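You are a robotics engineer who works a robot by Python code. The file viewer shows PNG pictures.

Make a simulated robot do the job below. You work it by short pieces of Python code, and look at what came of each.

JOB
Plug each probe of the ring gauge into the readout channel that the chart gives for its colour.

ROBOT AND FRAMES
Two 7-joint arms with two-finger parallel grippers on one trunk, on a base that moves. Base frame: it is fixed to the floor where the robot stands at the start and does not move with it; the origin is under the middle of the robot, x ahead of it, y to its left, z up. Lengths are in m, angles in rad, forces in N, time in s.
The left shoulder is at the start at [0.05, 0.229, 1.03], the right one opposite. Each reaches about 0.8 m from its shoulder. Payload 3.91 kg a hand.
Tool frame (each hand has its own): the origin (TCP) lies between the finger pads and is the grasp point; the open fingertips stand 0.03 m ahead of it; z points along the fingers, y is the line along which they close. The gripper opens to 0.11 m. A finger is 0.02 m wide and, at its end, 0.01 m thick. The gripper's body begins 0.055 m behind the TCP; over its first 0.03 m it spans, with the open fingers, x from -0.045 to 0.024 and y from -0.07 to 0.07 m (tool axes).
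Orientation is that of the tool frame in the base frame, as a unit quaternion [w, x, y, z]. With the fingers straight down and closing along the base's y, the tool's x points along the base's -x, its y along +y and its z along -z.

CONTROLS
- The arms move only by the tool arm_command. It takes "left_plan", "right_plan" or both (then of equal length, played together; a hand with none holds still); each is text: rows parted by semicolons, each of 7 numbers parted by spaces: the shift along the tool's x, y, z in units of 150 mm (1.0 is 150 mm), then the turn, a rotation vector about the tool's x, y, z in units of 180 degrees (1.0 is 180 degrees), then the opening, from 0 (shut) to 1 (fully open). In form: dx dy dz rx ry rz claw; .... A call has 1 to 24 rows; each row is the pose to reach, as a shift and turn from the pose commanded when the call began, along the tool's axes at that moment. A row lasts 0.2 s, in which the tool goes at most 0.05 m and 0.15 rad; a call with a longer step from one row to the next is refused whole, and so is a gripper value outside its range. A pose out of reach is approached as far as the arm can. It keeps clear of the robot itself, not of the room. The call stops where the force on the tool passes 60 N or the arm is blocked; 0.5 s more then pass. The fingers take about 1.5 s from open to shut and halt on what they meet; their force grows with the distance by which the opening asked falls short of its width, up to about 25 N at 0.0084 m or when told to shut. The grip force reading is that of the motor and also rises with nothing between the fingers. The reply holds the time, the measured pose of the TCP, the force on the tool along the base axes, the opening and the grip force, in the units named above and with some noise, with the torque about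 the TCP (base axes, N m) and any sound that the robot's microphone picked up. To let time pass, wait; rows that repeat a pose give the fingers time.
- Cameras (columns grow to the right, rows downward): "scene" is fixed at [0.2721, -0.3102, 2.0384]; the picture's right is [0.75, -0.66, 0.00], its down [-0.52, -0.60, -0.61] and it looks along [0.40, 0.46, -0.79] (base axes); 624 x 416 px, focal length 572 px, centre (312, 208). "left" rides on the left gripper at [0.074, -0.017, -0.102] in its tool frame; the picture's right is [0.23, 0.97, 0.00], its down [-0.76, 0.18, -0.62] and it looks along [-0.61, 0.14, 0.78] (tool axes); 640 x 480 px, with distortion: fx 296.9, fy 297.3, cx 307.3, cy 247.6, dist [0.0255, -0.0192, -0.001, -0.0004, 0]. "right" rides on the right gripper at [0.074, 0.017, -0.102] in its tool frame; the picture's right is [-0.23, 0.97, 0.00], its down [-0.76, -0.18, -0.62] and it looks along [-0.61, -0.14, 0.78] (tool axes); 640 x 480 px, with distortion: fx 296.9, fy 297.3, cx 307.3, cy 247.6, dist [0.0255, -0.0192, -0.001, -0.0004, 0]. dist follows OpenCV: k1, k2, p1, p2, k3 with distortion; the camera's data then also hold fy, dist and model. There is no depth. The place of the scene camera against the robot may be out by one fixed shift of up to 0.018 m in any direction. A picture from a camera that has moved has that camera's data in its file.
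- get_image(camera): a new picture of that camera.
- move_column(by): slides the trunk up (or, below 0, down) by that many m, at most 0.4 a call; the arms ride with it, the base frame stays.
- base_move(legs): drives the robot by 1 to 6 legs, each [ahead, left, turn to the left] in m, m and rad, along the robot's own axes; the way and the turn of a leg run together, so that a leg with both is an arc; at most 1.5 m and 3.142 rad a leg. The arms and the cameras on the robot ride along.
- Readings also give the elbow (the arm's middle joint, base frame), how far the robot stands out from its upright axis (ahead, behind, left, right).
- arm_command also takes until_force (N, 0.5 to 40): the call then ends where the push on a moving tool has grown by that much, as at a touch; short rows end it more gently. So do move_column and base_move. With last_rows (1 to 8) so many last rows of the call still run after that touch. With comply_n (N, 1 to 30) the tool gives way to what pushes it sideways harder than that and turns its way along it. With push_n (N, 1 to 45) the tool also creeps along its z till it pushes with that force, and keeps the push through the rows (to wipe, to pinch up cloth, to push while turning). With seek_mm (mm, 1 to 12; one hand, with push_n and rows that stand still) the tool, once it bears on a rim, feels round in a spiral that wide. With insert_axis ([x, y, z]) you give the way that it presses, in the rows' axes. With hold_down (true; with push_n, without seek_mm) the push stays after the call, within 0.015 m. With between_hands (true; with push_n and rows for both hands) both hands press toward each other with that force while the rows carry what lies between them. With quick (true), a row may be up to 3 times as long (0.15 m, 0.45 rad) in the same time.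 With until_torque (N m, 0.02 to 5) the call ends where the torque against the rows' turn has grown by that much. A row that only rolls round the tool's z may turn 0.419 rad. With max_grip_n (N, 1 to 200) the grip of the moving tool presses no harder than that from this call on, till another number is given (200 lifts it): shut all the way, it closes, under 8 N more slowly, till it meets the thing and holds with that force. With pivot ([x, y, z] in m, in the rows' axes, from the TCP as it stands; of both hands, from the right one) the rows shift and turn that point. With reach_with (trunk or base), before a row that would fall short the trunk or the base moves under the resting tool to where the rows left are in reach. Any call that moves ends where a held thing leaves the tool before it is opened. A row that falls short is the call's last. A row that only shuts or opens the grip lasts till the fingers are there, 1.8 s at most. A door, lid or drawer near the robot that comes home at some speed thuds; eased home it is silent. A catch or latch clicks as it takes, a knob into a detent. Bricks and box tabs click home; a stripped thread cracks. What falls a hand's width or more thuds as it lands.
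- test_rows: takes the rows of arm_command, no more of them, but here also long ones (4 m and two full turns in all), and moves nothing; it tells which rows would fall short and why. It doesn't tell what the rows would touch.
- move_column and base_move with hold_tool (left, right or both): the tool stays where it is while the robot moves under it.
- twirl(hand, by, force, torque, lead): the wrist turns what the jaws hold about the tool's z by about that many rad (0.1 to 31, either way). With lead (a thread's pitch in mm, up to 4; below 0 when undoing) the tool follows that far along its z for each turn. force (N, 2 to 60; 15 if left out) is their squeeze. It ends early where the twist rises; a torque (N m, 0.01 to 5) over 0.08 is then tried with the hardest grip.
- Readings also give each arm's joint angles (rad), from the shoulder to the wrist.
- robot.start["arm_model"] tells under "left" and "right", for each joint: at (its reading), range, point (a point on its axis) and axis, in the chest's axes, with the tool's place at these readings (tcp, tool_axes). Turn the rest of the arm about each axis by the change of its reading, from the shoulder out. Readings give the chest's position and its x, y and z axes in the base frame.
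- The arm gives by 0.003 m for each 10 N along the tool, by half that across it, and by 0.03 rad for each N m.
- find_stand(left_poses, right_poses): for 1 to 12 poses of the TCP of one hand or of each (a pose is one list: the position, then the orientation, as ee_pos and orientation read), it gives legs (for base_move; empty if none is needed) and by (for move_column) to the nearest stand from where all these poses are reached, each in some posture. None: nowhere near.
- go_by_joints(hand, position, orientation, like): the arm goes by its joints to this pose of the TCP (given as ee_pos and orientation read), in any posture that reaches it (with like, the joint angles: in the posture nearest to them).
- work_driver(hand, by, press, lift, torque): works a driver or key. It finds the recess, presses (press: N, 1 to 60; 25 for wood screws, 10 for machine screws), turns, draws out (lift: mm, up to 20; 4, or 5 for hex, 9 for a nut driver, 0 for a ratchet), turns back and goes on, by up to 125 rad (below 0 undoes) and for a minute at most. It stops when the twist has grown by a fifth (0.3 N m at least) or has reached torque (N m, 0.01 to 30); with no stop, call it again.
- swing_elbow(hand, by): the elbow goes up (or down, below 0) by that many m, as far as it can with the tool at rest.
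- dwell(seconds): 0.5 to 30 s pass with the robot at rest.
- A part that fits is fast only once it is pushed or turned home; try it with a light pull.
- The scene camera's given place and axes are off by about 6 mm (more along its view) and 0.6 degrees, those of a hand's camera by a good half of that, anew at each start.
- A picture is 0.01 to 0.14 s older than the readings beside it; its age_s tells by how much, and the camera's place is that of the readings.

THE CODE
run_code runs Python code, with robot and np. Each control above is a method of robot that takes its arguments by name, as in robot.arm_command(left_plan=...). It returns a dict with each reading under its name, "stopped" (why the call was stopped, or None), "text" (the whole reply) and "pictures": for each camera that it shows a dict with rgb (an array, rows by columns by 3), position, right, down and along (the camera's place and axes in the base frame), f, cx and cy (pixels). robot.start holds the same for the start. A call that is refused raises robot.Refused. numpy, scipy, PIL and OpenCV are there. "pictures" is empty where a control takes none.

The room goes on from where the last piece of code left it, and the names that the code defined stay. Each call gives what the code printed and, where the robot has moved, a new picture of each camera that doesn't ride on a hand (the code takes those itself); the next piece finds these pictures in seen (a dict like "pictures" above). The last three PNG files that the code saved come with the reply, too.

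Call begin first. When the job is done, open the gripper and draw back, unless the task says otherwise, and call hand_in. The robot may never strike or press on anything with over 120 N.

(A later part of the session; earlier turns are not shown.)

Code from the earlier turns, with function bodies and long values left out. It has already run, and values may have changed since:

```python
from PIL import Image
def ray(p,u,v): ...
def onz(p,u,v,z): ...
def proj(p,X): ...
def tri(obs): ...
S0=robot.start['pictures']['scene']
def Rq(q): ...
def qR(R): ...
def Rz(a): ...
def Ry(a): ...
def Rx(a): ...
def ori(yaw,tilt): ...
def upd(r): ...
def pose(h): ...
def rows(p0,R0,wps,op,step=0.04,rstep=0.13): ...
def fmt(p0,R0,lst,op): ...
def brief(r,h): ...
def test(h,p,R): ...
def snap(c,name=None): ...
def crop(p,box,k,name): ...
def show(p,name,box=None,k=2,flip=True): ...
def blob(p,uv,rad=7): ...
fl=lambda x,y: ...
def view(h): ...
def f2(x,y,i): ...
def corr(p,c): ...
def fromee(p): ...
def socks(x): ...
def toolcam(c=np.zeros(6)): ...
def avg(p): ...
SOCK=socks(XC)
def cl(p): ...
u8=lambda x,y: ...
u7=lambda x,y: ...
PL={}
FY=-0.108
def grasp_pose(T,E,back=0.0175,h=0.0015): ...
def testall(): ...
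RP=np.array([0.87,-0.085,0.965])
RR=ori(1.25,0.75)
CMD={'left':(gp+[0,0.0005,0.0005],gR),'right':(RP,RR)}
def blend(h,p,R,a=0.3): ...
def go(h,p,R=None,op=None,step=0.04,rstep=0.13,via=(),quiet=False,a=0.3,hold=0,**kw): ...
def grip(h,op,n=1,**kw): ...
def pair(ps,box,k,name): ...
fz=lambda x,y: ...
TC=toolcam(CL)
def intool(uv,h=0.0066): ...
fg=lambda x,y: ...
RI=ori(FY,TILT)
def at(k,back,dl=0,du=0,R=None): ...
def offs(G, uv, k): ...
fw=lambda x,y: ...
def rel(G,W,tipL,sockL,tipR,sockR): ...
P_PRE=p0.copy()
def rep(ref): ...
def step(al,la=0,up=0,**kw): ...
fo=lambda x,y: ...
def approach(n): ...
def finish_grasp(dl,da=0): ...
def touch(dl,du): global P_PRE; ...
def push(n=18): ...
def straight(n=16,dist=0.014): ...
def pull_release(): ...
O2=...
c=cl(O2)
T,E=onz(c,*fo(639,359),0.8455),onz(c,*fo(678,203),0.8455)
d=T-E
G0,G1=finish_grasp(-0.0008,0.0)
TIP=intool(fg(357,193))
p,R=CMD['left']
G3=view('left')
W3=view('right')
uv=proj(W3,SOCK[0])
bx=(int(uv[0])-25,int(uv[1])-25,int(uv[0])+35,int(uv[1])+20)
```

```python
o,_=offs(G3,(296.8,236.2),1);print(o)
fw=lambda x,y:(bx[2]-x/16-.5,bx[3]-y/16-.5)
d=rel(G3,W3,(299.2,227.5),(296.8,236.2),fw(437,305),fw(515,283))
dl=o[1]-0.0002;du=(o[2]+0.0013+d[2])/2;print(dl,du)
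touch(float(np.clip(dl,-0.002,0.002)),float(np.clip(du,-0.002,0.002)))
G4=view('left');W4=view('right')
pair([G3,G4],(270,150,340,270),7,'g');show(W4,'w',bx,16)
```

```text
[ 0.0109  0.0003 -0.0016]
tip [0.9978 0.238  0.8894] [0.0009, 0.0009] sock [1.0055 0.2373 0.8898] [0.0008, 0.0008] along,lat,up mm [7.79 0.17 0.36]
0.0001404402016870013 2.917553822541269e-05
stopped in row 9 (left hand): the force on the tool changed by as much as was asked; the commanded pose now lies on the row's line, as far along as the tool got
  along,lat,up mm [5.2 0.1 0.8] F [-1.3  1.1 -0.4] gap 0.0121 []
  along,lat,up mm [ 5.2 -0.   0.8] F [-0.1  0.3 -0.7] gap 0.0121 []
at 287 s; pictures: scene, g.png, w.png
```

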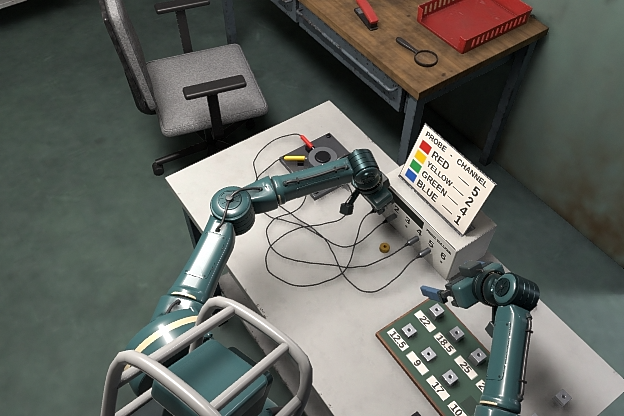

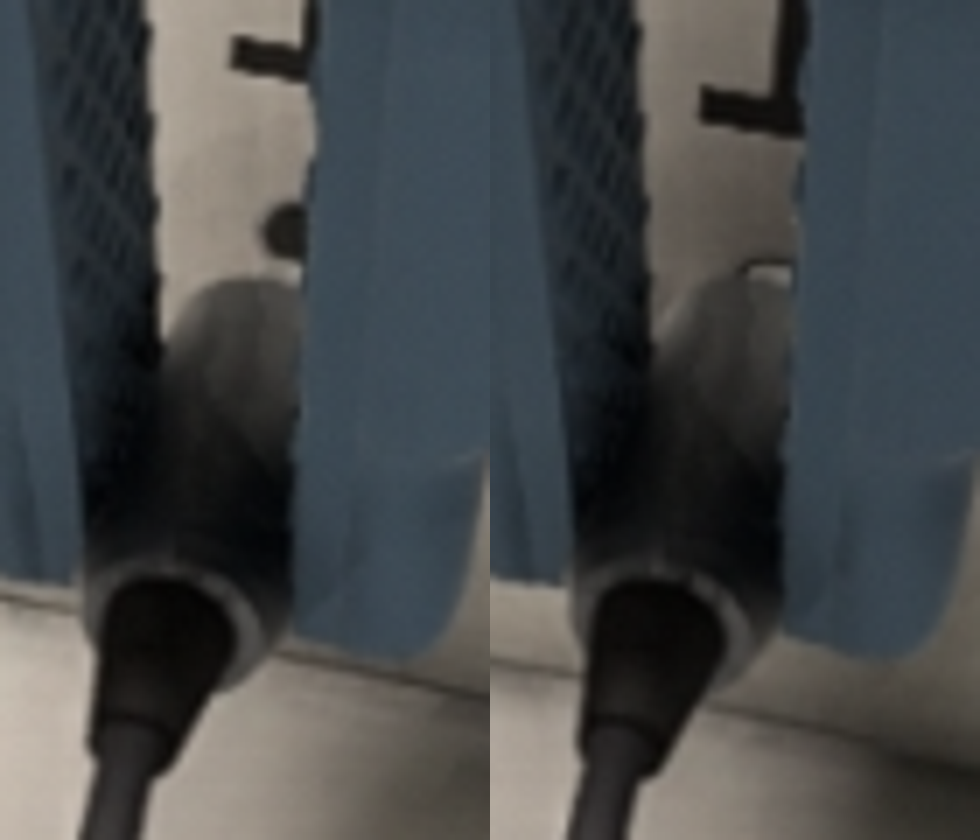

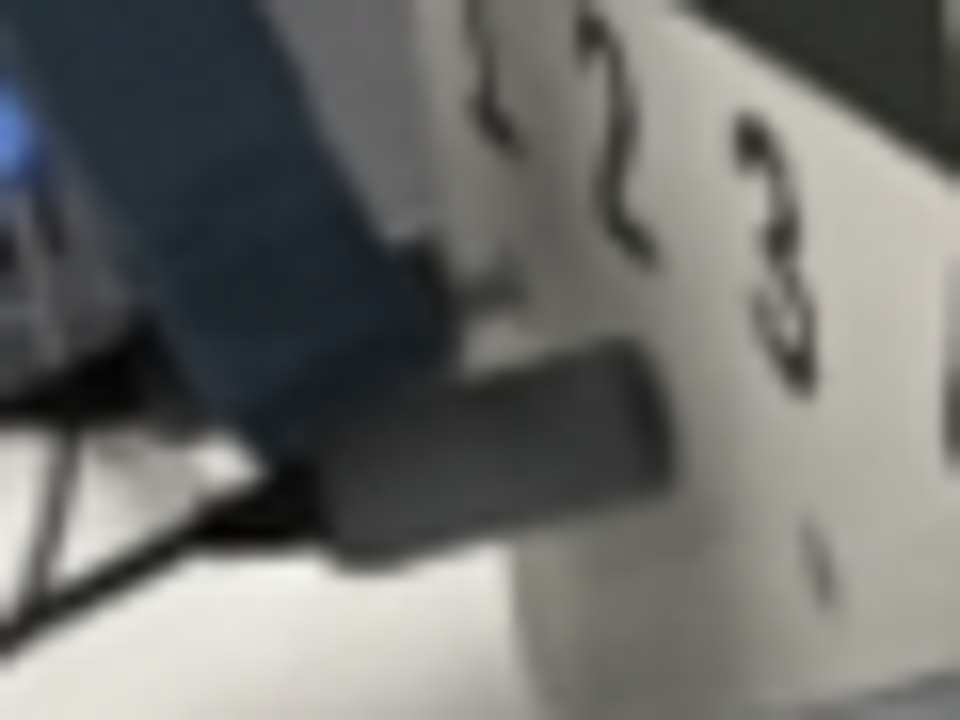

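```python
r=straight(16,0.015)
G5=view('left');W5=view('right');rep(P_PRE)
pair([G4,G5],(270,150,340,270),7,'g');show(W5,'w',bx,16)
```

```text
stopped in row 21 (left hand): the force on the tool changed by as much as was asked; the commanded pose now lies on the row's line, as far along as the tool got
  along,lat,up mm [11.7  0.2  1.2] F [-3.4  0.6  1.5] gap 0.0121 ['heard: snap']
  along,lat,up mm [11.7  0.2  1.3] F [-3.5 -0.1  1.1] gap 0.0121 []
at 292 s; pictures: scene, g.png, w.png
```

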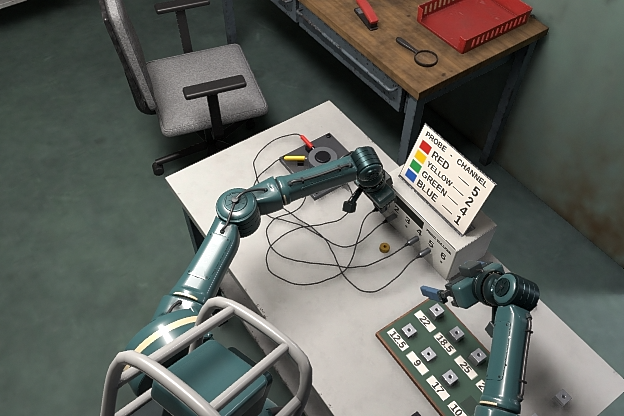

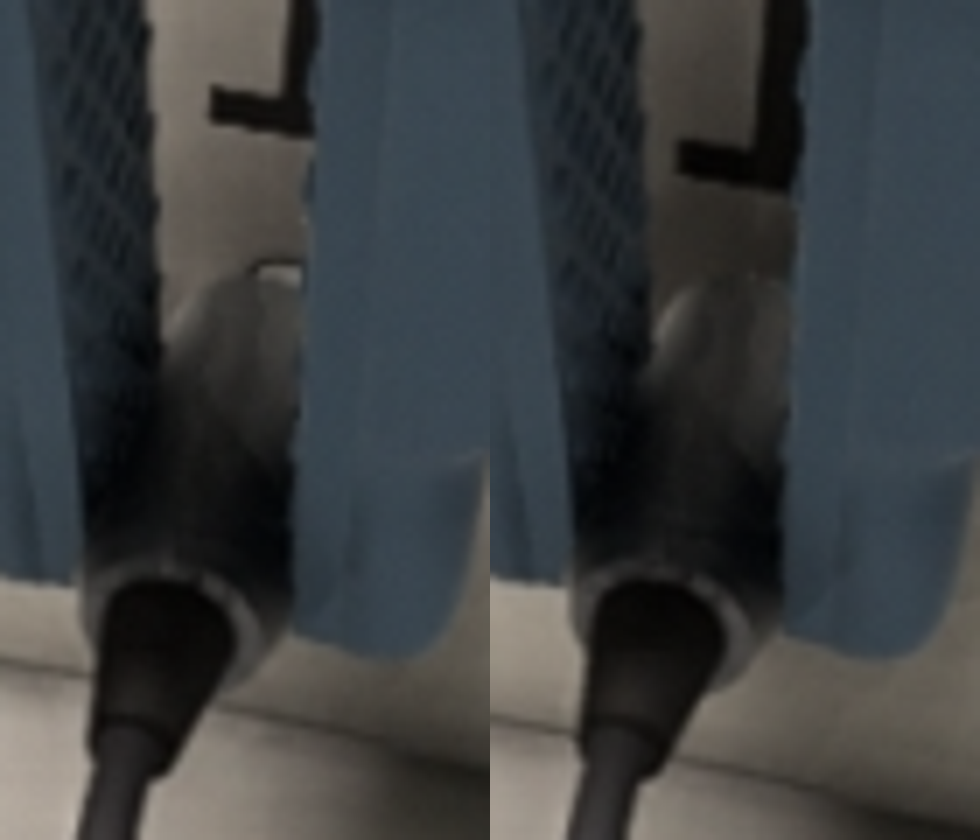

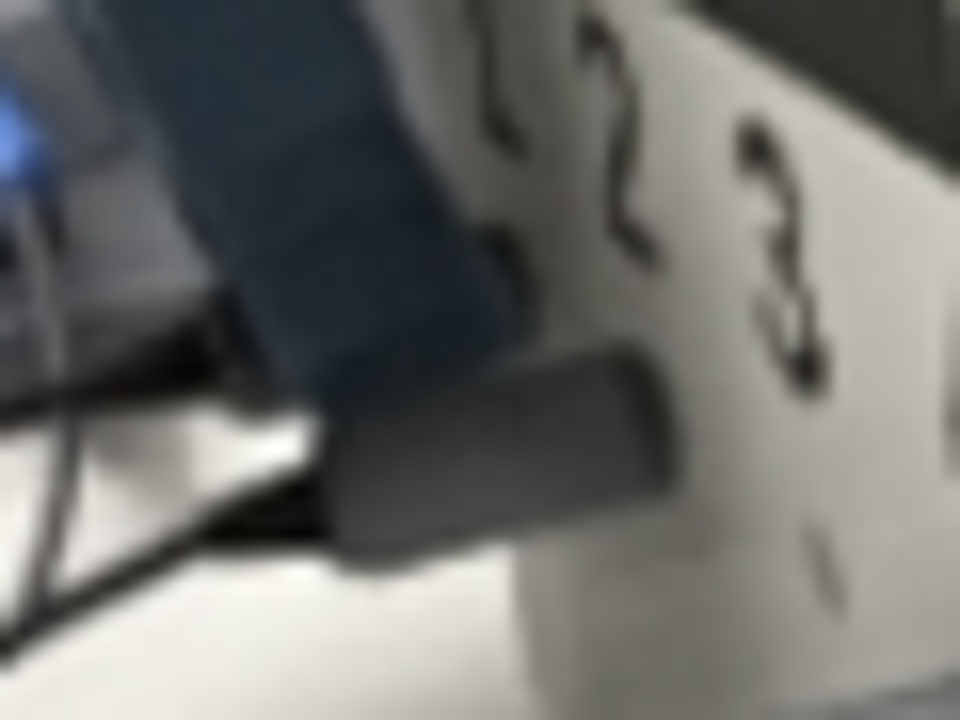

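```python
if pull_release():
    r=go('left',[0.86,0.2,1.0],ori(FY,0.3),op=1.0,step=0.025)
    W8=view('right');show(W8,'w2',(215,130,365,240),8)
    O1=view('left');show(O1,'o1',(0,0,640,300),2.2,True)
    r=go('left',[0.74,0.33,1.1],ori(FY,0.1))
    O2=view('left');show(O2,'o2',(0,0,640,330),2.2,True)
```

```text
along,lat,up mm [11.7  0.2  1.3] F [-4.  -0.5  1.8] gap 0.0121 []
  along,lat,up mm [11.7  0.3  1.2] F [-2.  -1.4  1.1] gap 0.0121 []
  along,lat,up mm [11.4  0.3  1. ] F [ 2.3 -1.2  2.1] gap 0.0121 []
  along,lat,up mm [11.4  0.2  0.9] F [ 3.8 -0.7  1.8] gap 0.0121 []
  along,lat,up mm [11.4  0.3  1. ] F [ 2.2 -0.9  1.7] gap 0.0121 []
left t 297.9 stop None pos [0.9811, 0.2404, 0.9144] F [0.3, 1.0, 0.5] M [-0.05, -0.01, -0.02] gap 0.0254 grip 0.0
left t 299.6 stop None pos [0.9678, 0.241, 0.9422] F [-0.5, 0.2, 0.0] M [-0.02, 0.03, -0.02] gap 0.0254 grip 0.1
   err mm [ 2.2 -0.8 -1.4] rad [0.    0.001 0.007]
left t 300.2 stop None pos [0.9376, 0.2447, 0.953] F [-0.1, -0.5, -0.1] M [0.01, -0.03, -0.02] gap 0.0254 grip 0.0
   err mm [ 1.2 -0.1 -0.2] rad [ 0.002 -0.002  0.005]
left t 301.6 stop None pos [0.8612, 0.2002, 1.0004] F [-0.1, 1.6, 0.4] M [0.01, 0.0, 0.0] gap 0.1096 grip 0.0
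   err mm [1.2 0.2 0.4] rad [-0.    -0.002  0.003]
left t 304.2 stop None pos [0.7431, 0.3312, 1.1009] F [-0.5, 0.1, -1.0] M [0.0, 0.05, 0.01] gap 0.1096 grip 0.0
   err mm [3.1 1.2 0.9] rad [ 0.002 -0.    -0.004]
at 305 s; pictures: scene, w2.png, o1.png, o2.png
```

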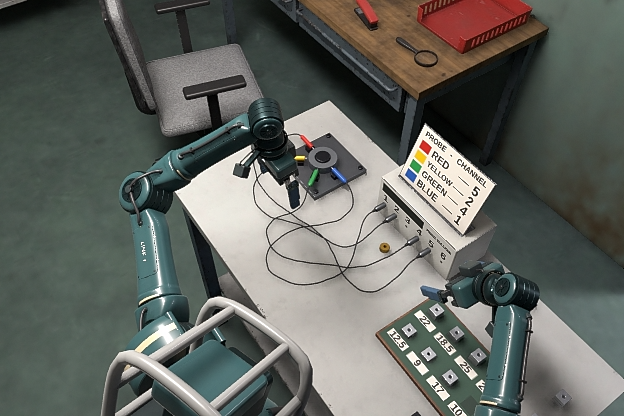

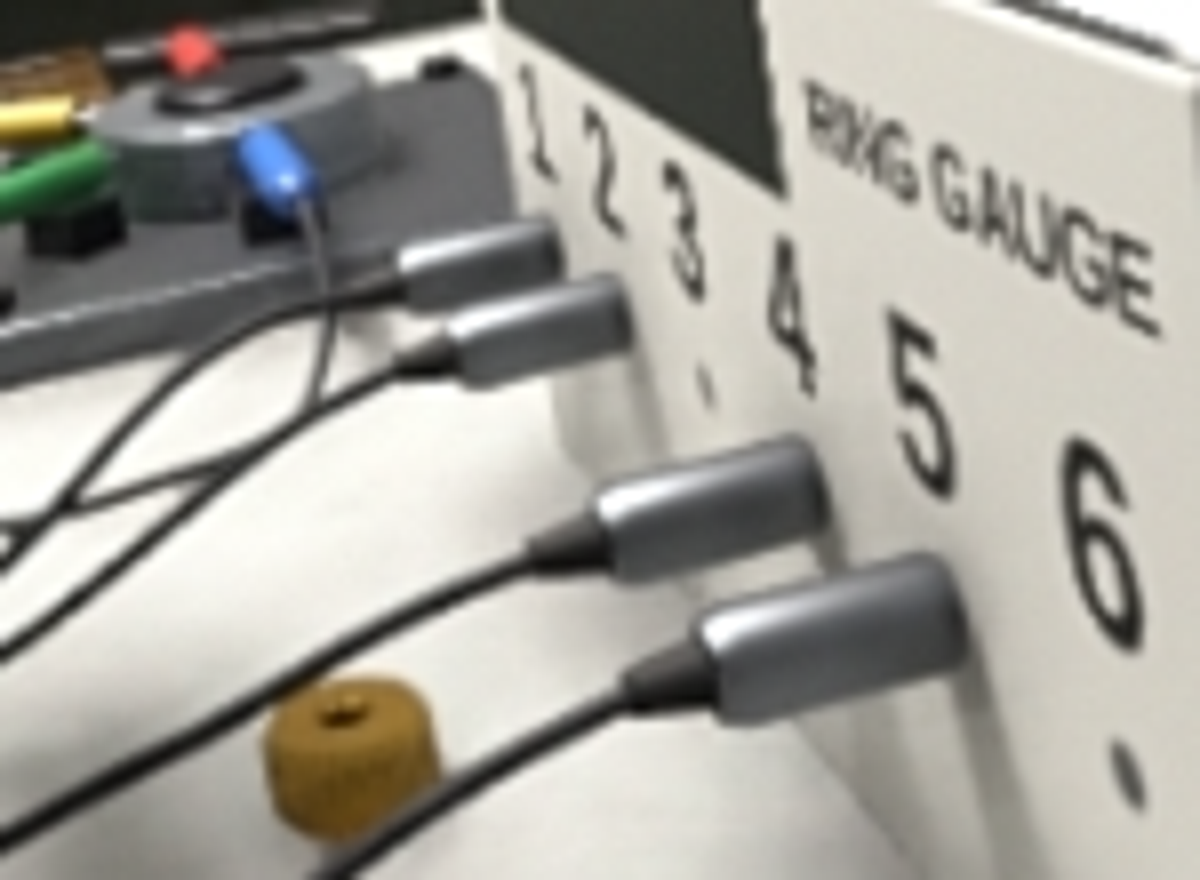

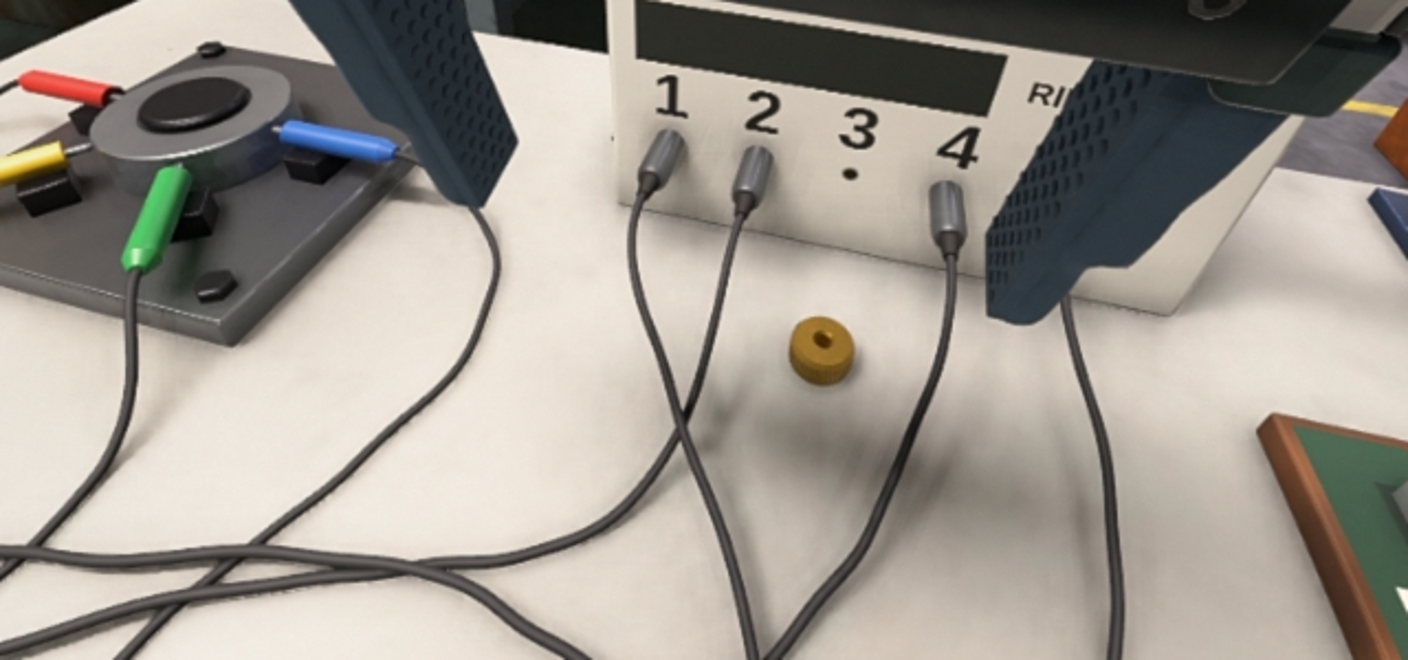

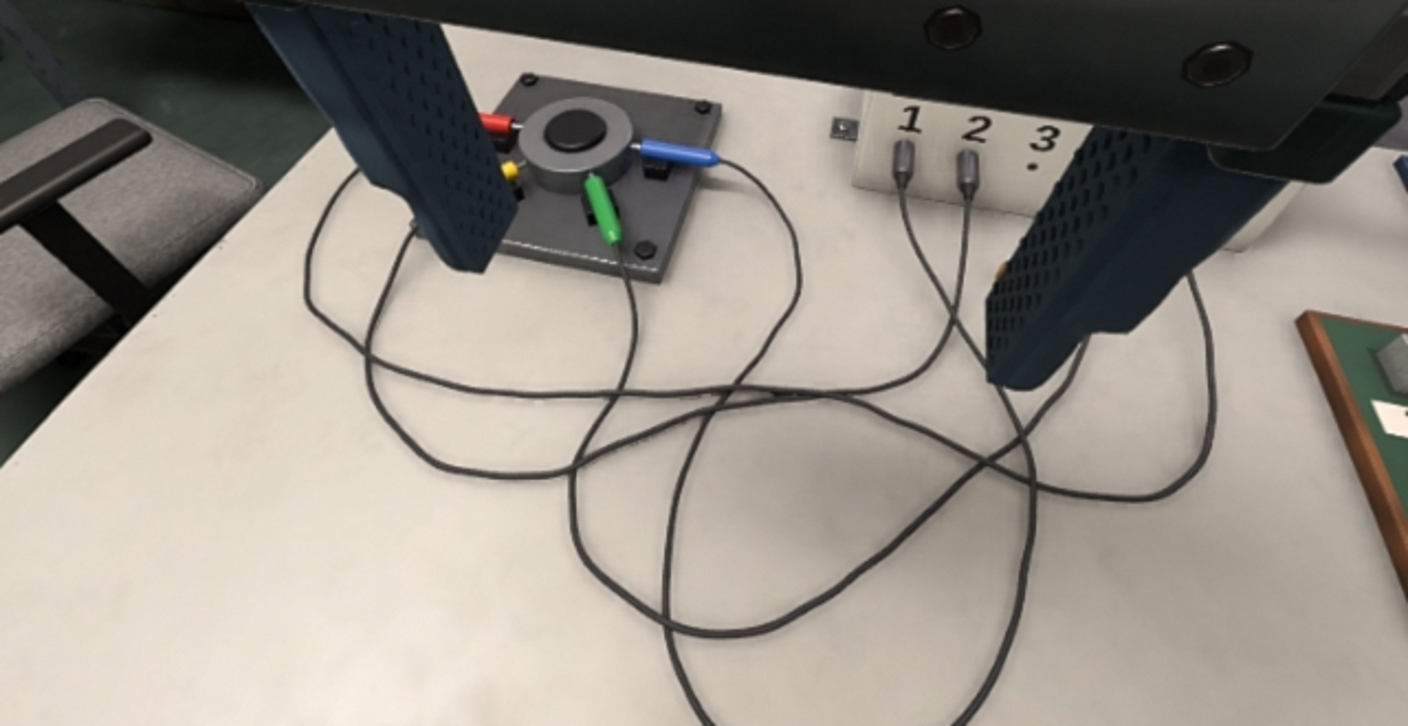

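```python
r=go('right',[0.86,-0.12,1.06],ori(1.3,0.6),step=0.02,until_force=6)
r=go('right',[0.66,-0.25,1.14],ori(0.6,0.4))
r=go('left',[0.60,0.36,1.13],ori(FY,0.3))
r=upd(robot.dwell(seconds=3))
S1=snap('scene')
def cr(p): return np.array(Image.fromarray(p['rgb']).crop((220,100,624,416)).resize((808,632),Image.LANCZOS))
Image.fromarray(np.hstack([cr(S0),cr(S1)])).save('cmp.png')
Image.fromarray(S1['rgb']).crop((220,110,510,320)).resize((1160,840),Image.LANCZOS).save('end.png')
```

```text
right t 309.3 stop None pos [0.8576, -0.1204, 1.0591] F [0.1, -0.2, 0.2] M [0.05, 0.05, -0.04] gap 0.1098 grip 0.1
   err mm [-2.4 -0.4 -0.9] rad [-0.003  0.003  0.003]
right t 311.1 stop None pos [0.6577, -0.25, 1.1407] F [-0.6, 0.1, -0.6] M [0.01, -0.01, -0.01] gap 0.1098 grip 0.1
   err mm [-2.3  0.   0.7] rad [-0.001 -0.002 -0.01 ]
left t 312.2 stop None pos [0.6613, 0.3467, 1.1169] F [0.5, 0.8, 0.0] M [-0.01, 0.01, 0.02] gap 0.1096 grip 0.1
   err mm [ 61.3 -13.3 -13.1] rad [ 0.011  0.089 -0.   ]
at 315 s; pictures: scene, cmp.png, end.png
```

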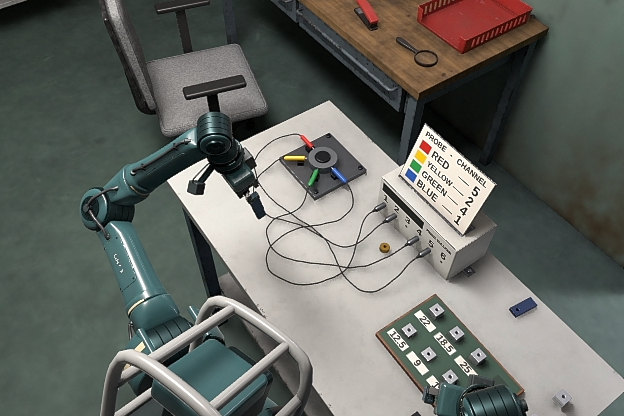

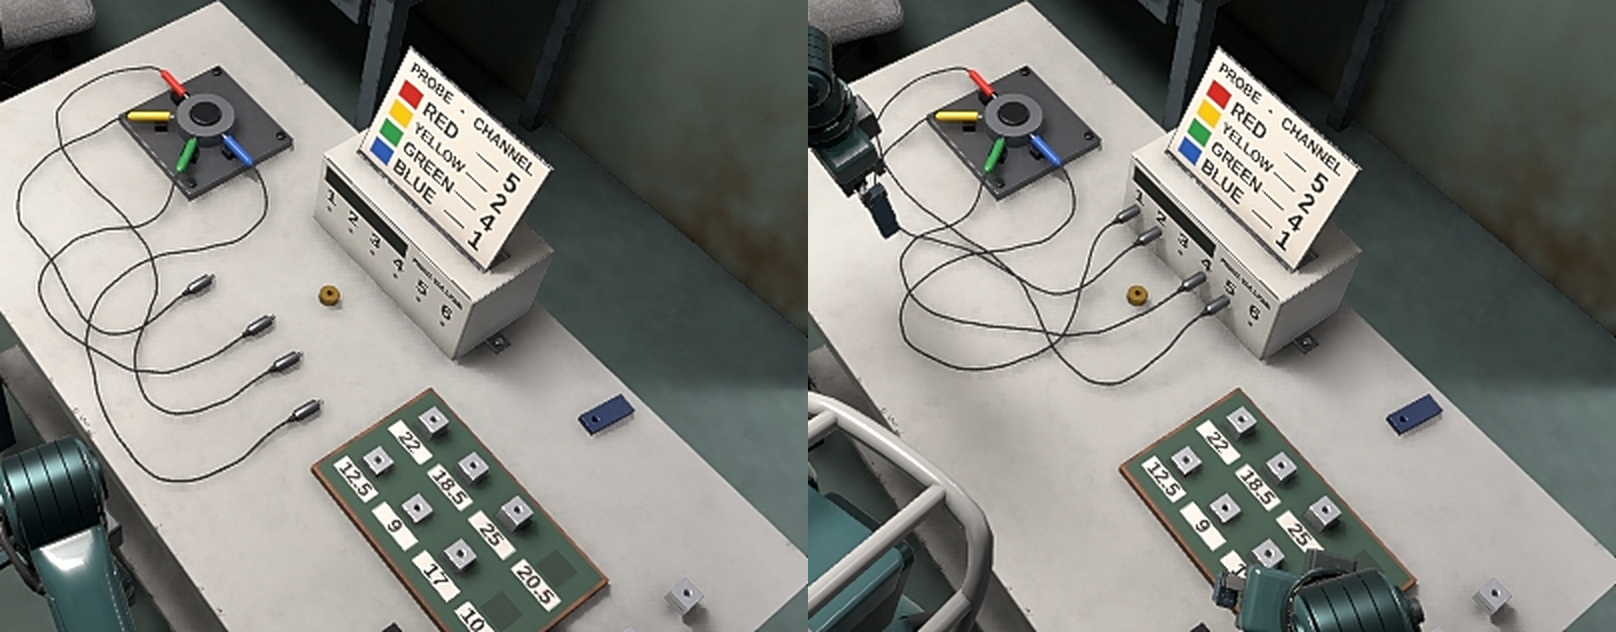

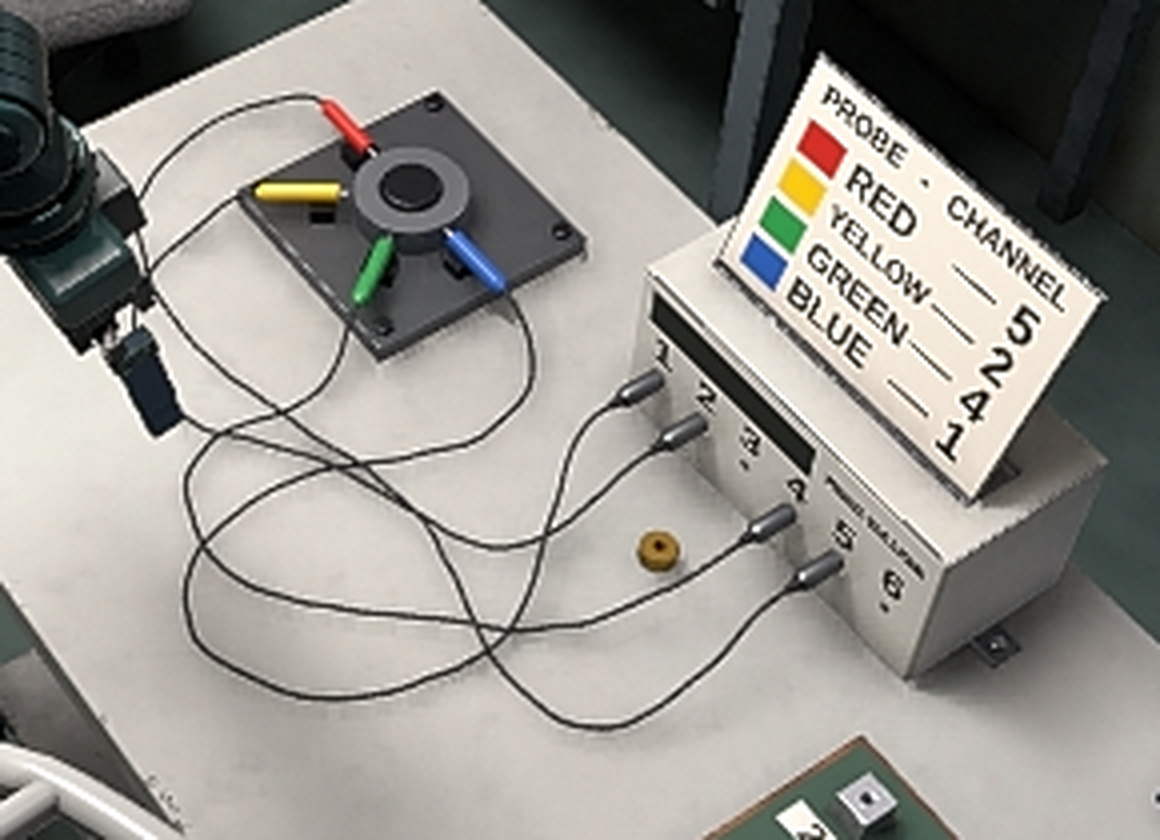

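Request:
hand_in()

```text
Handed in.
```

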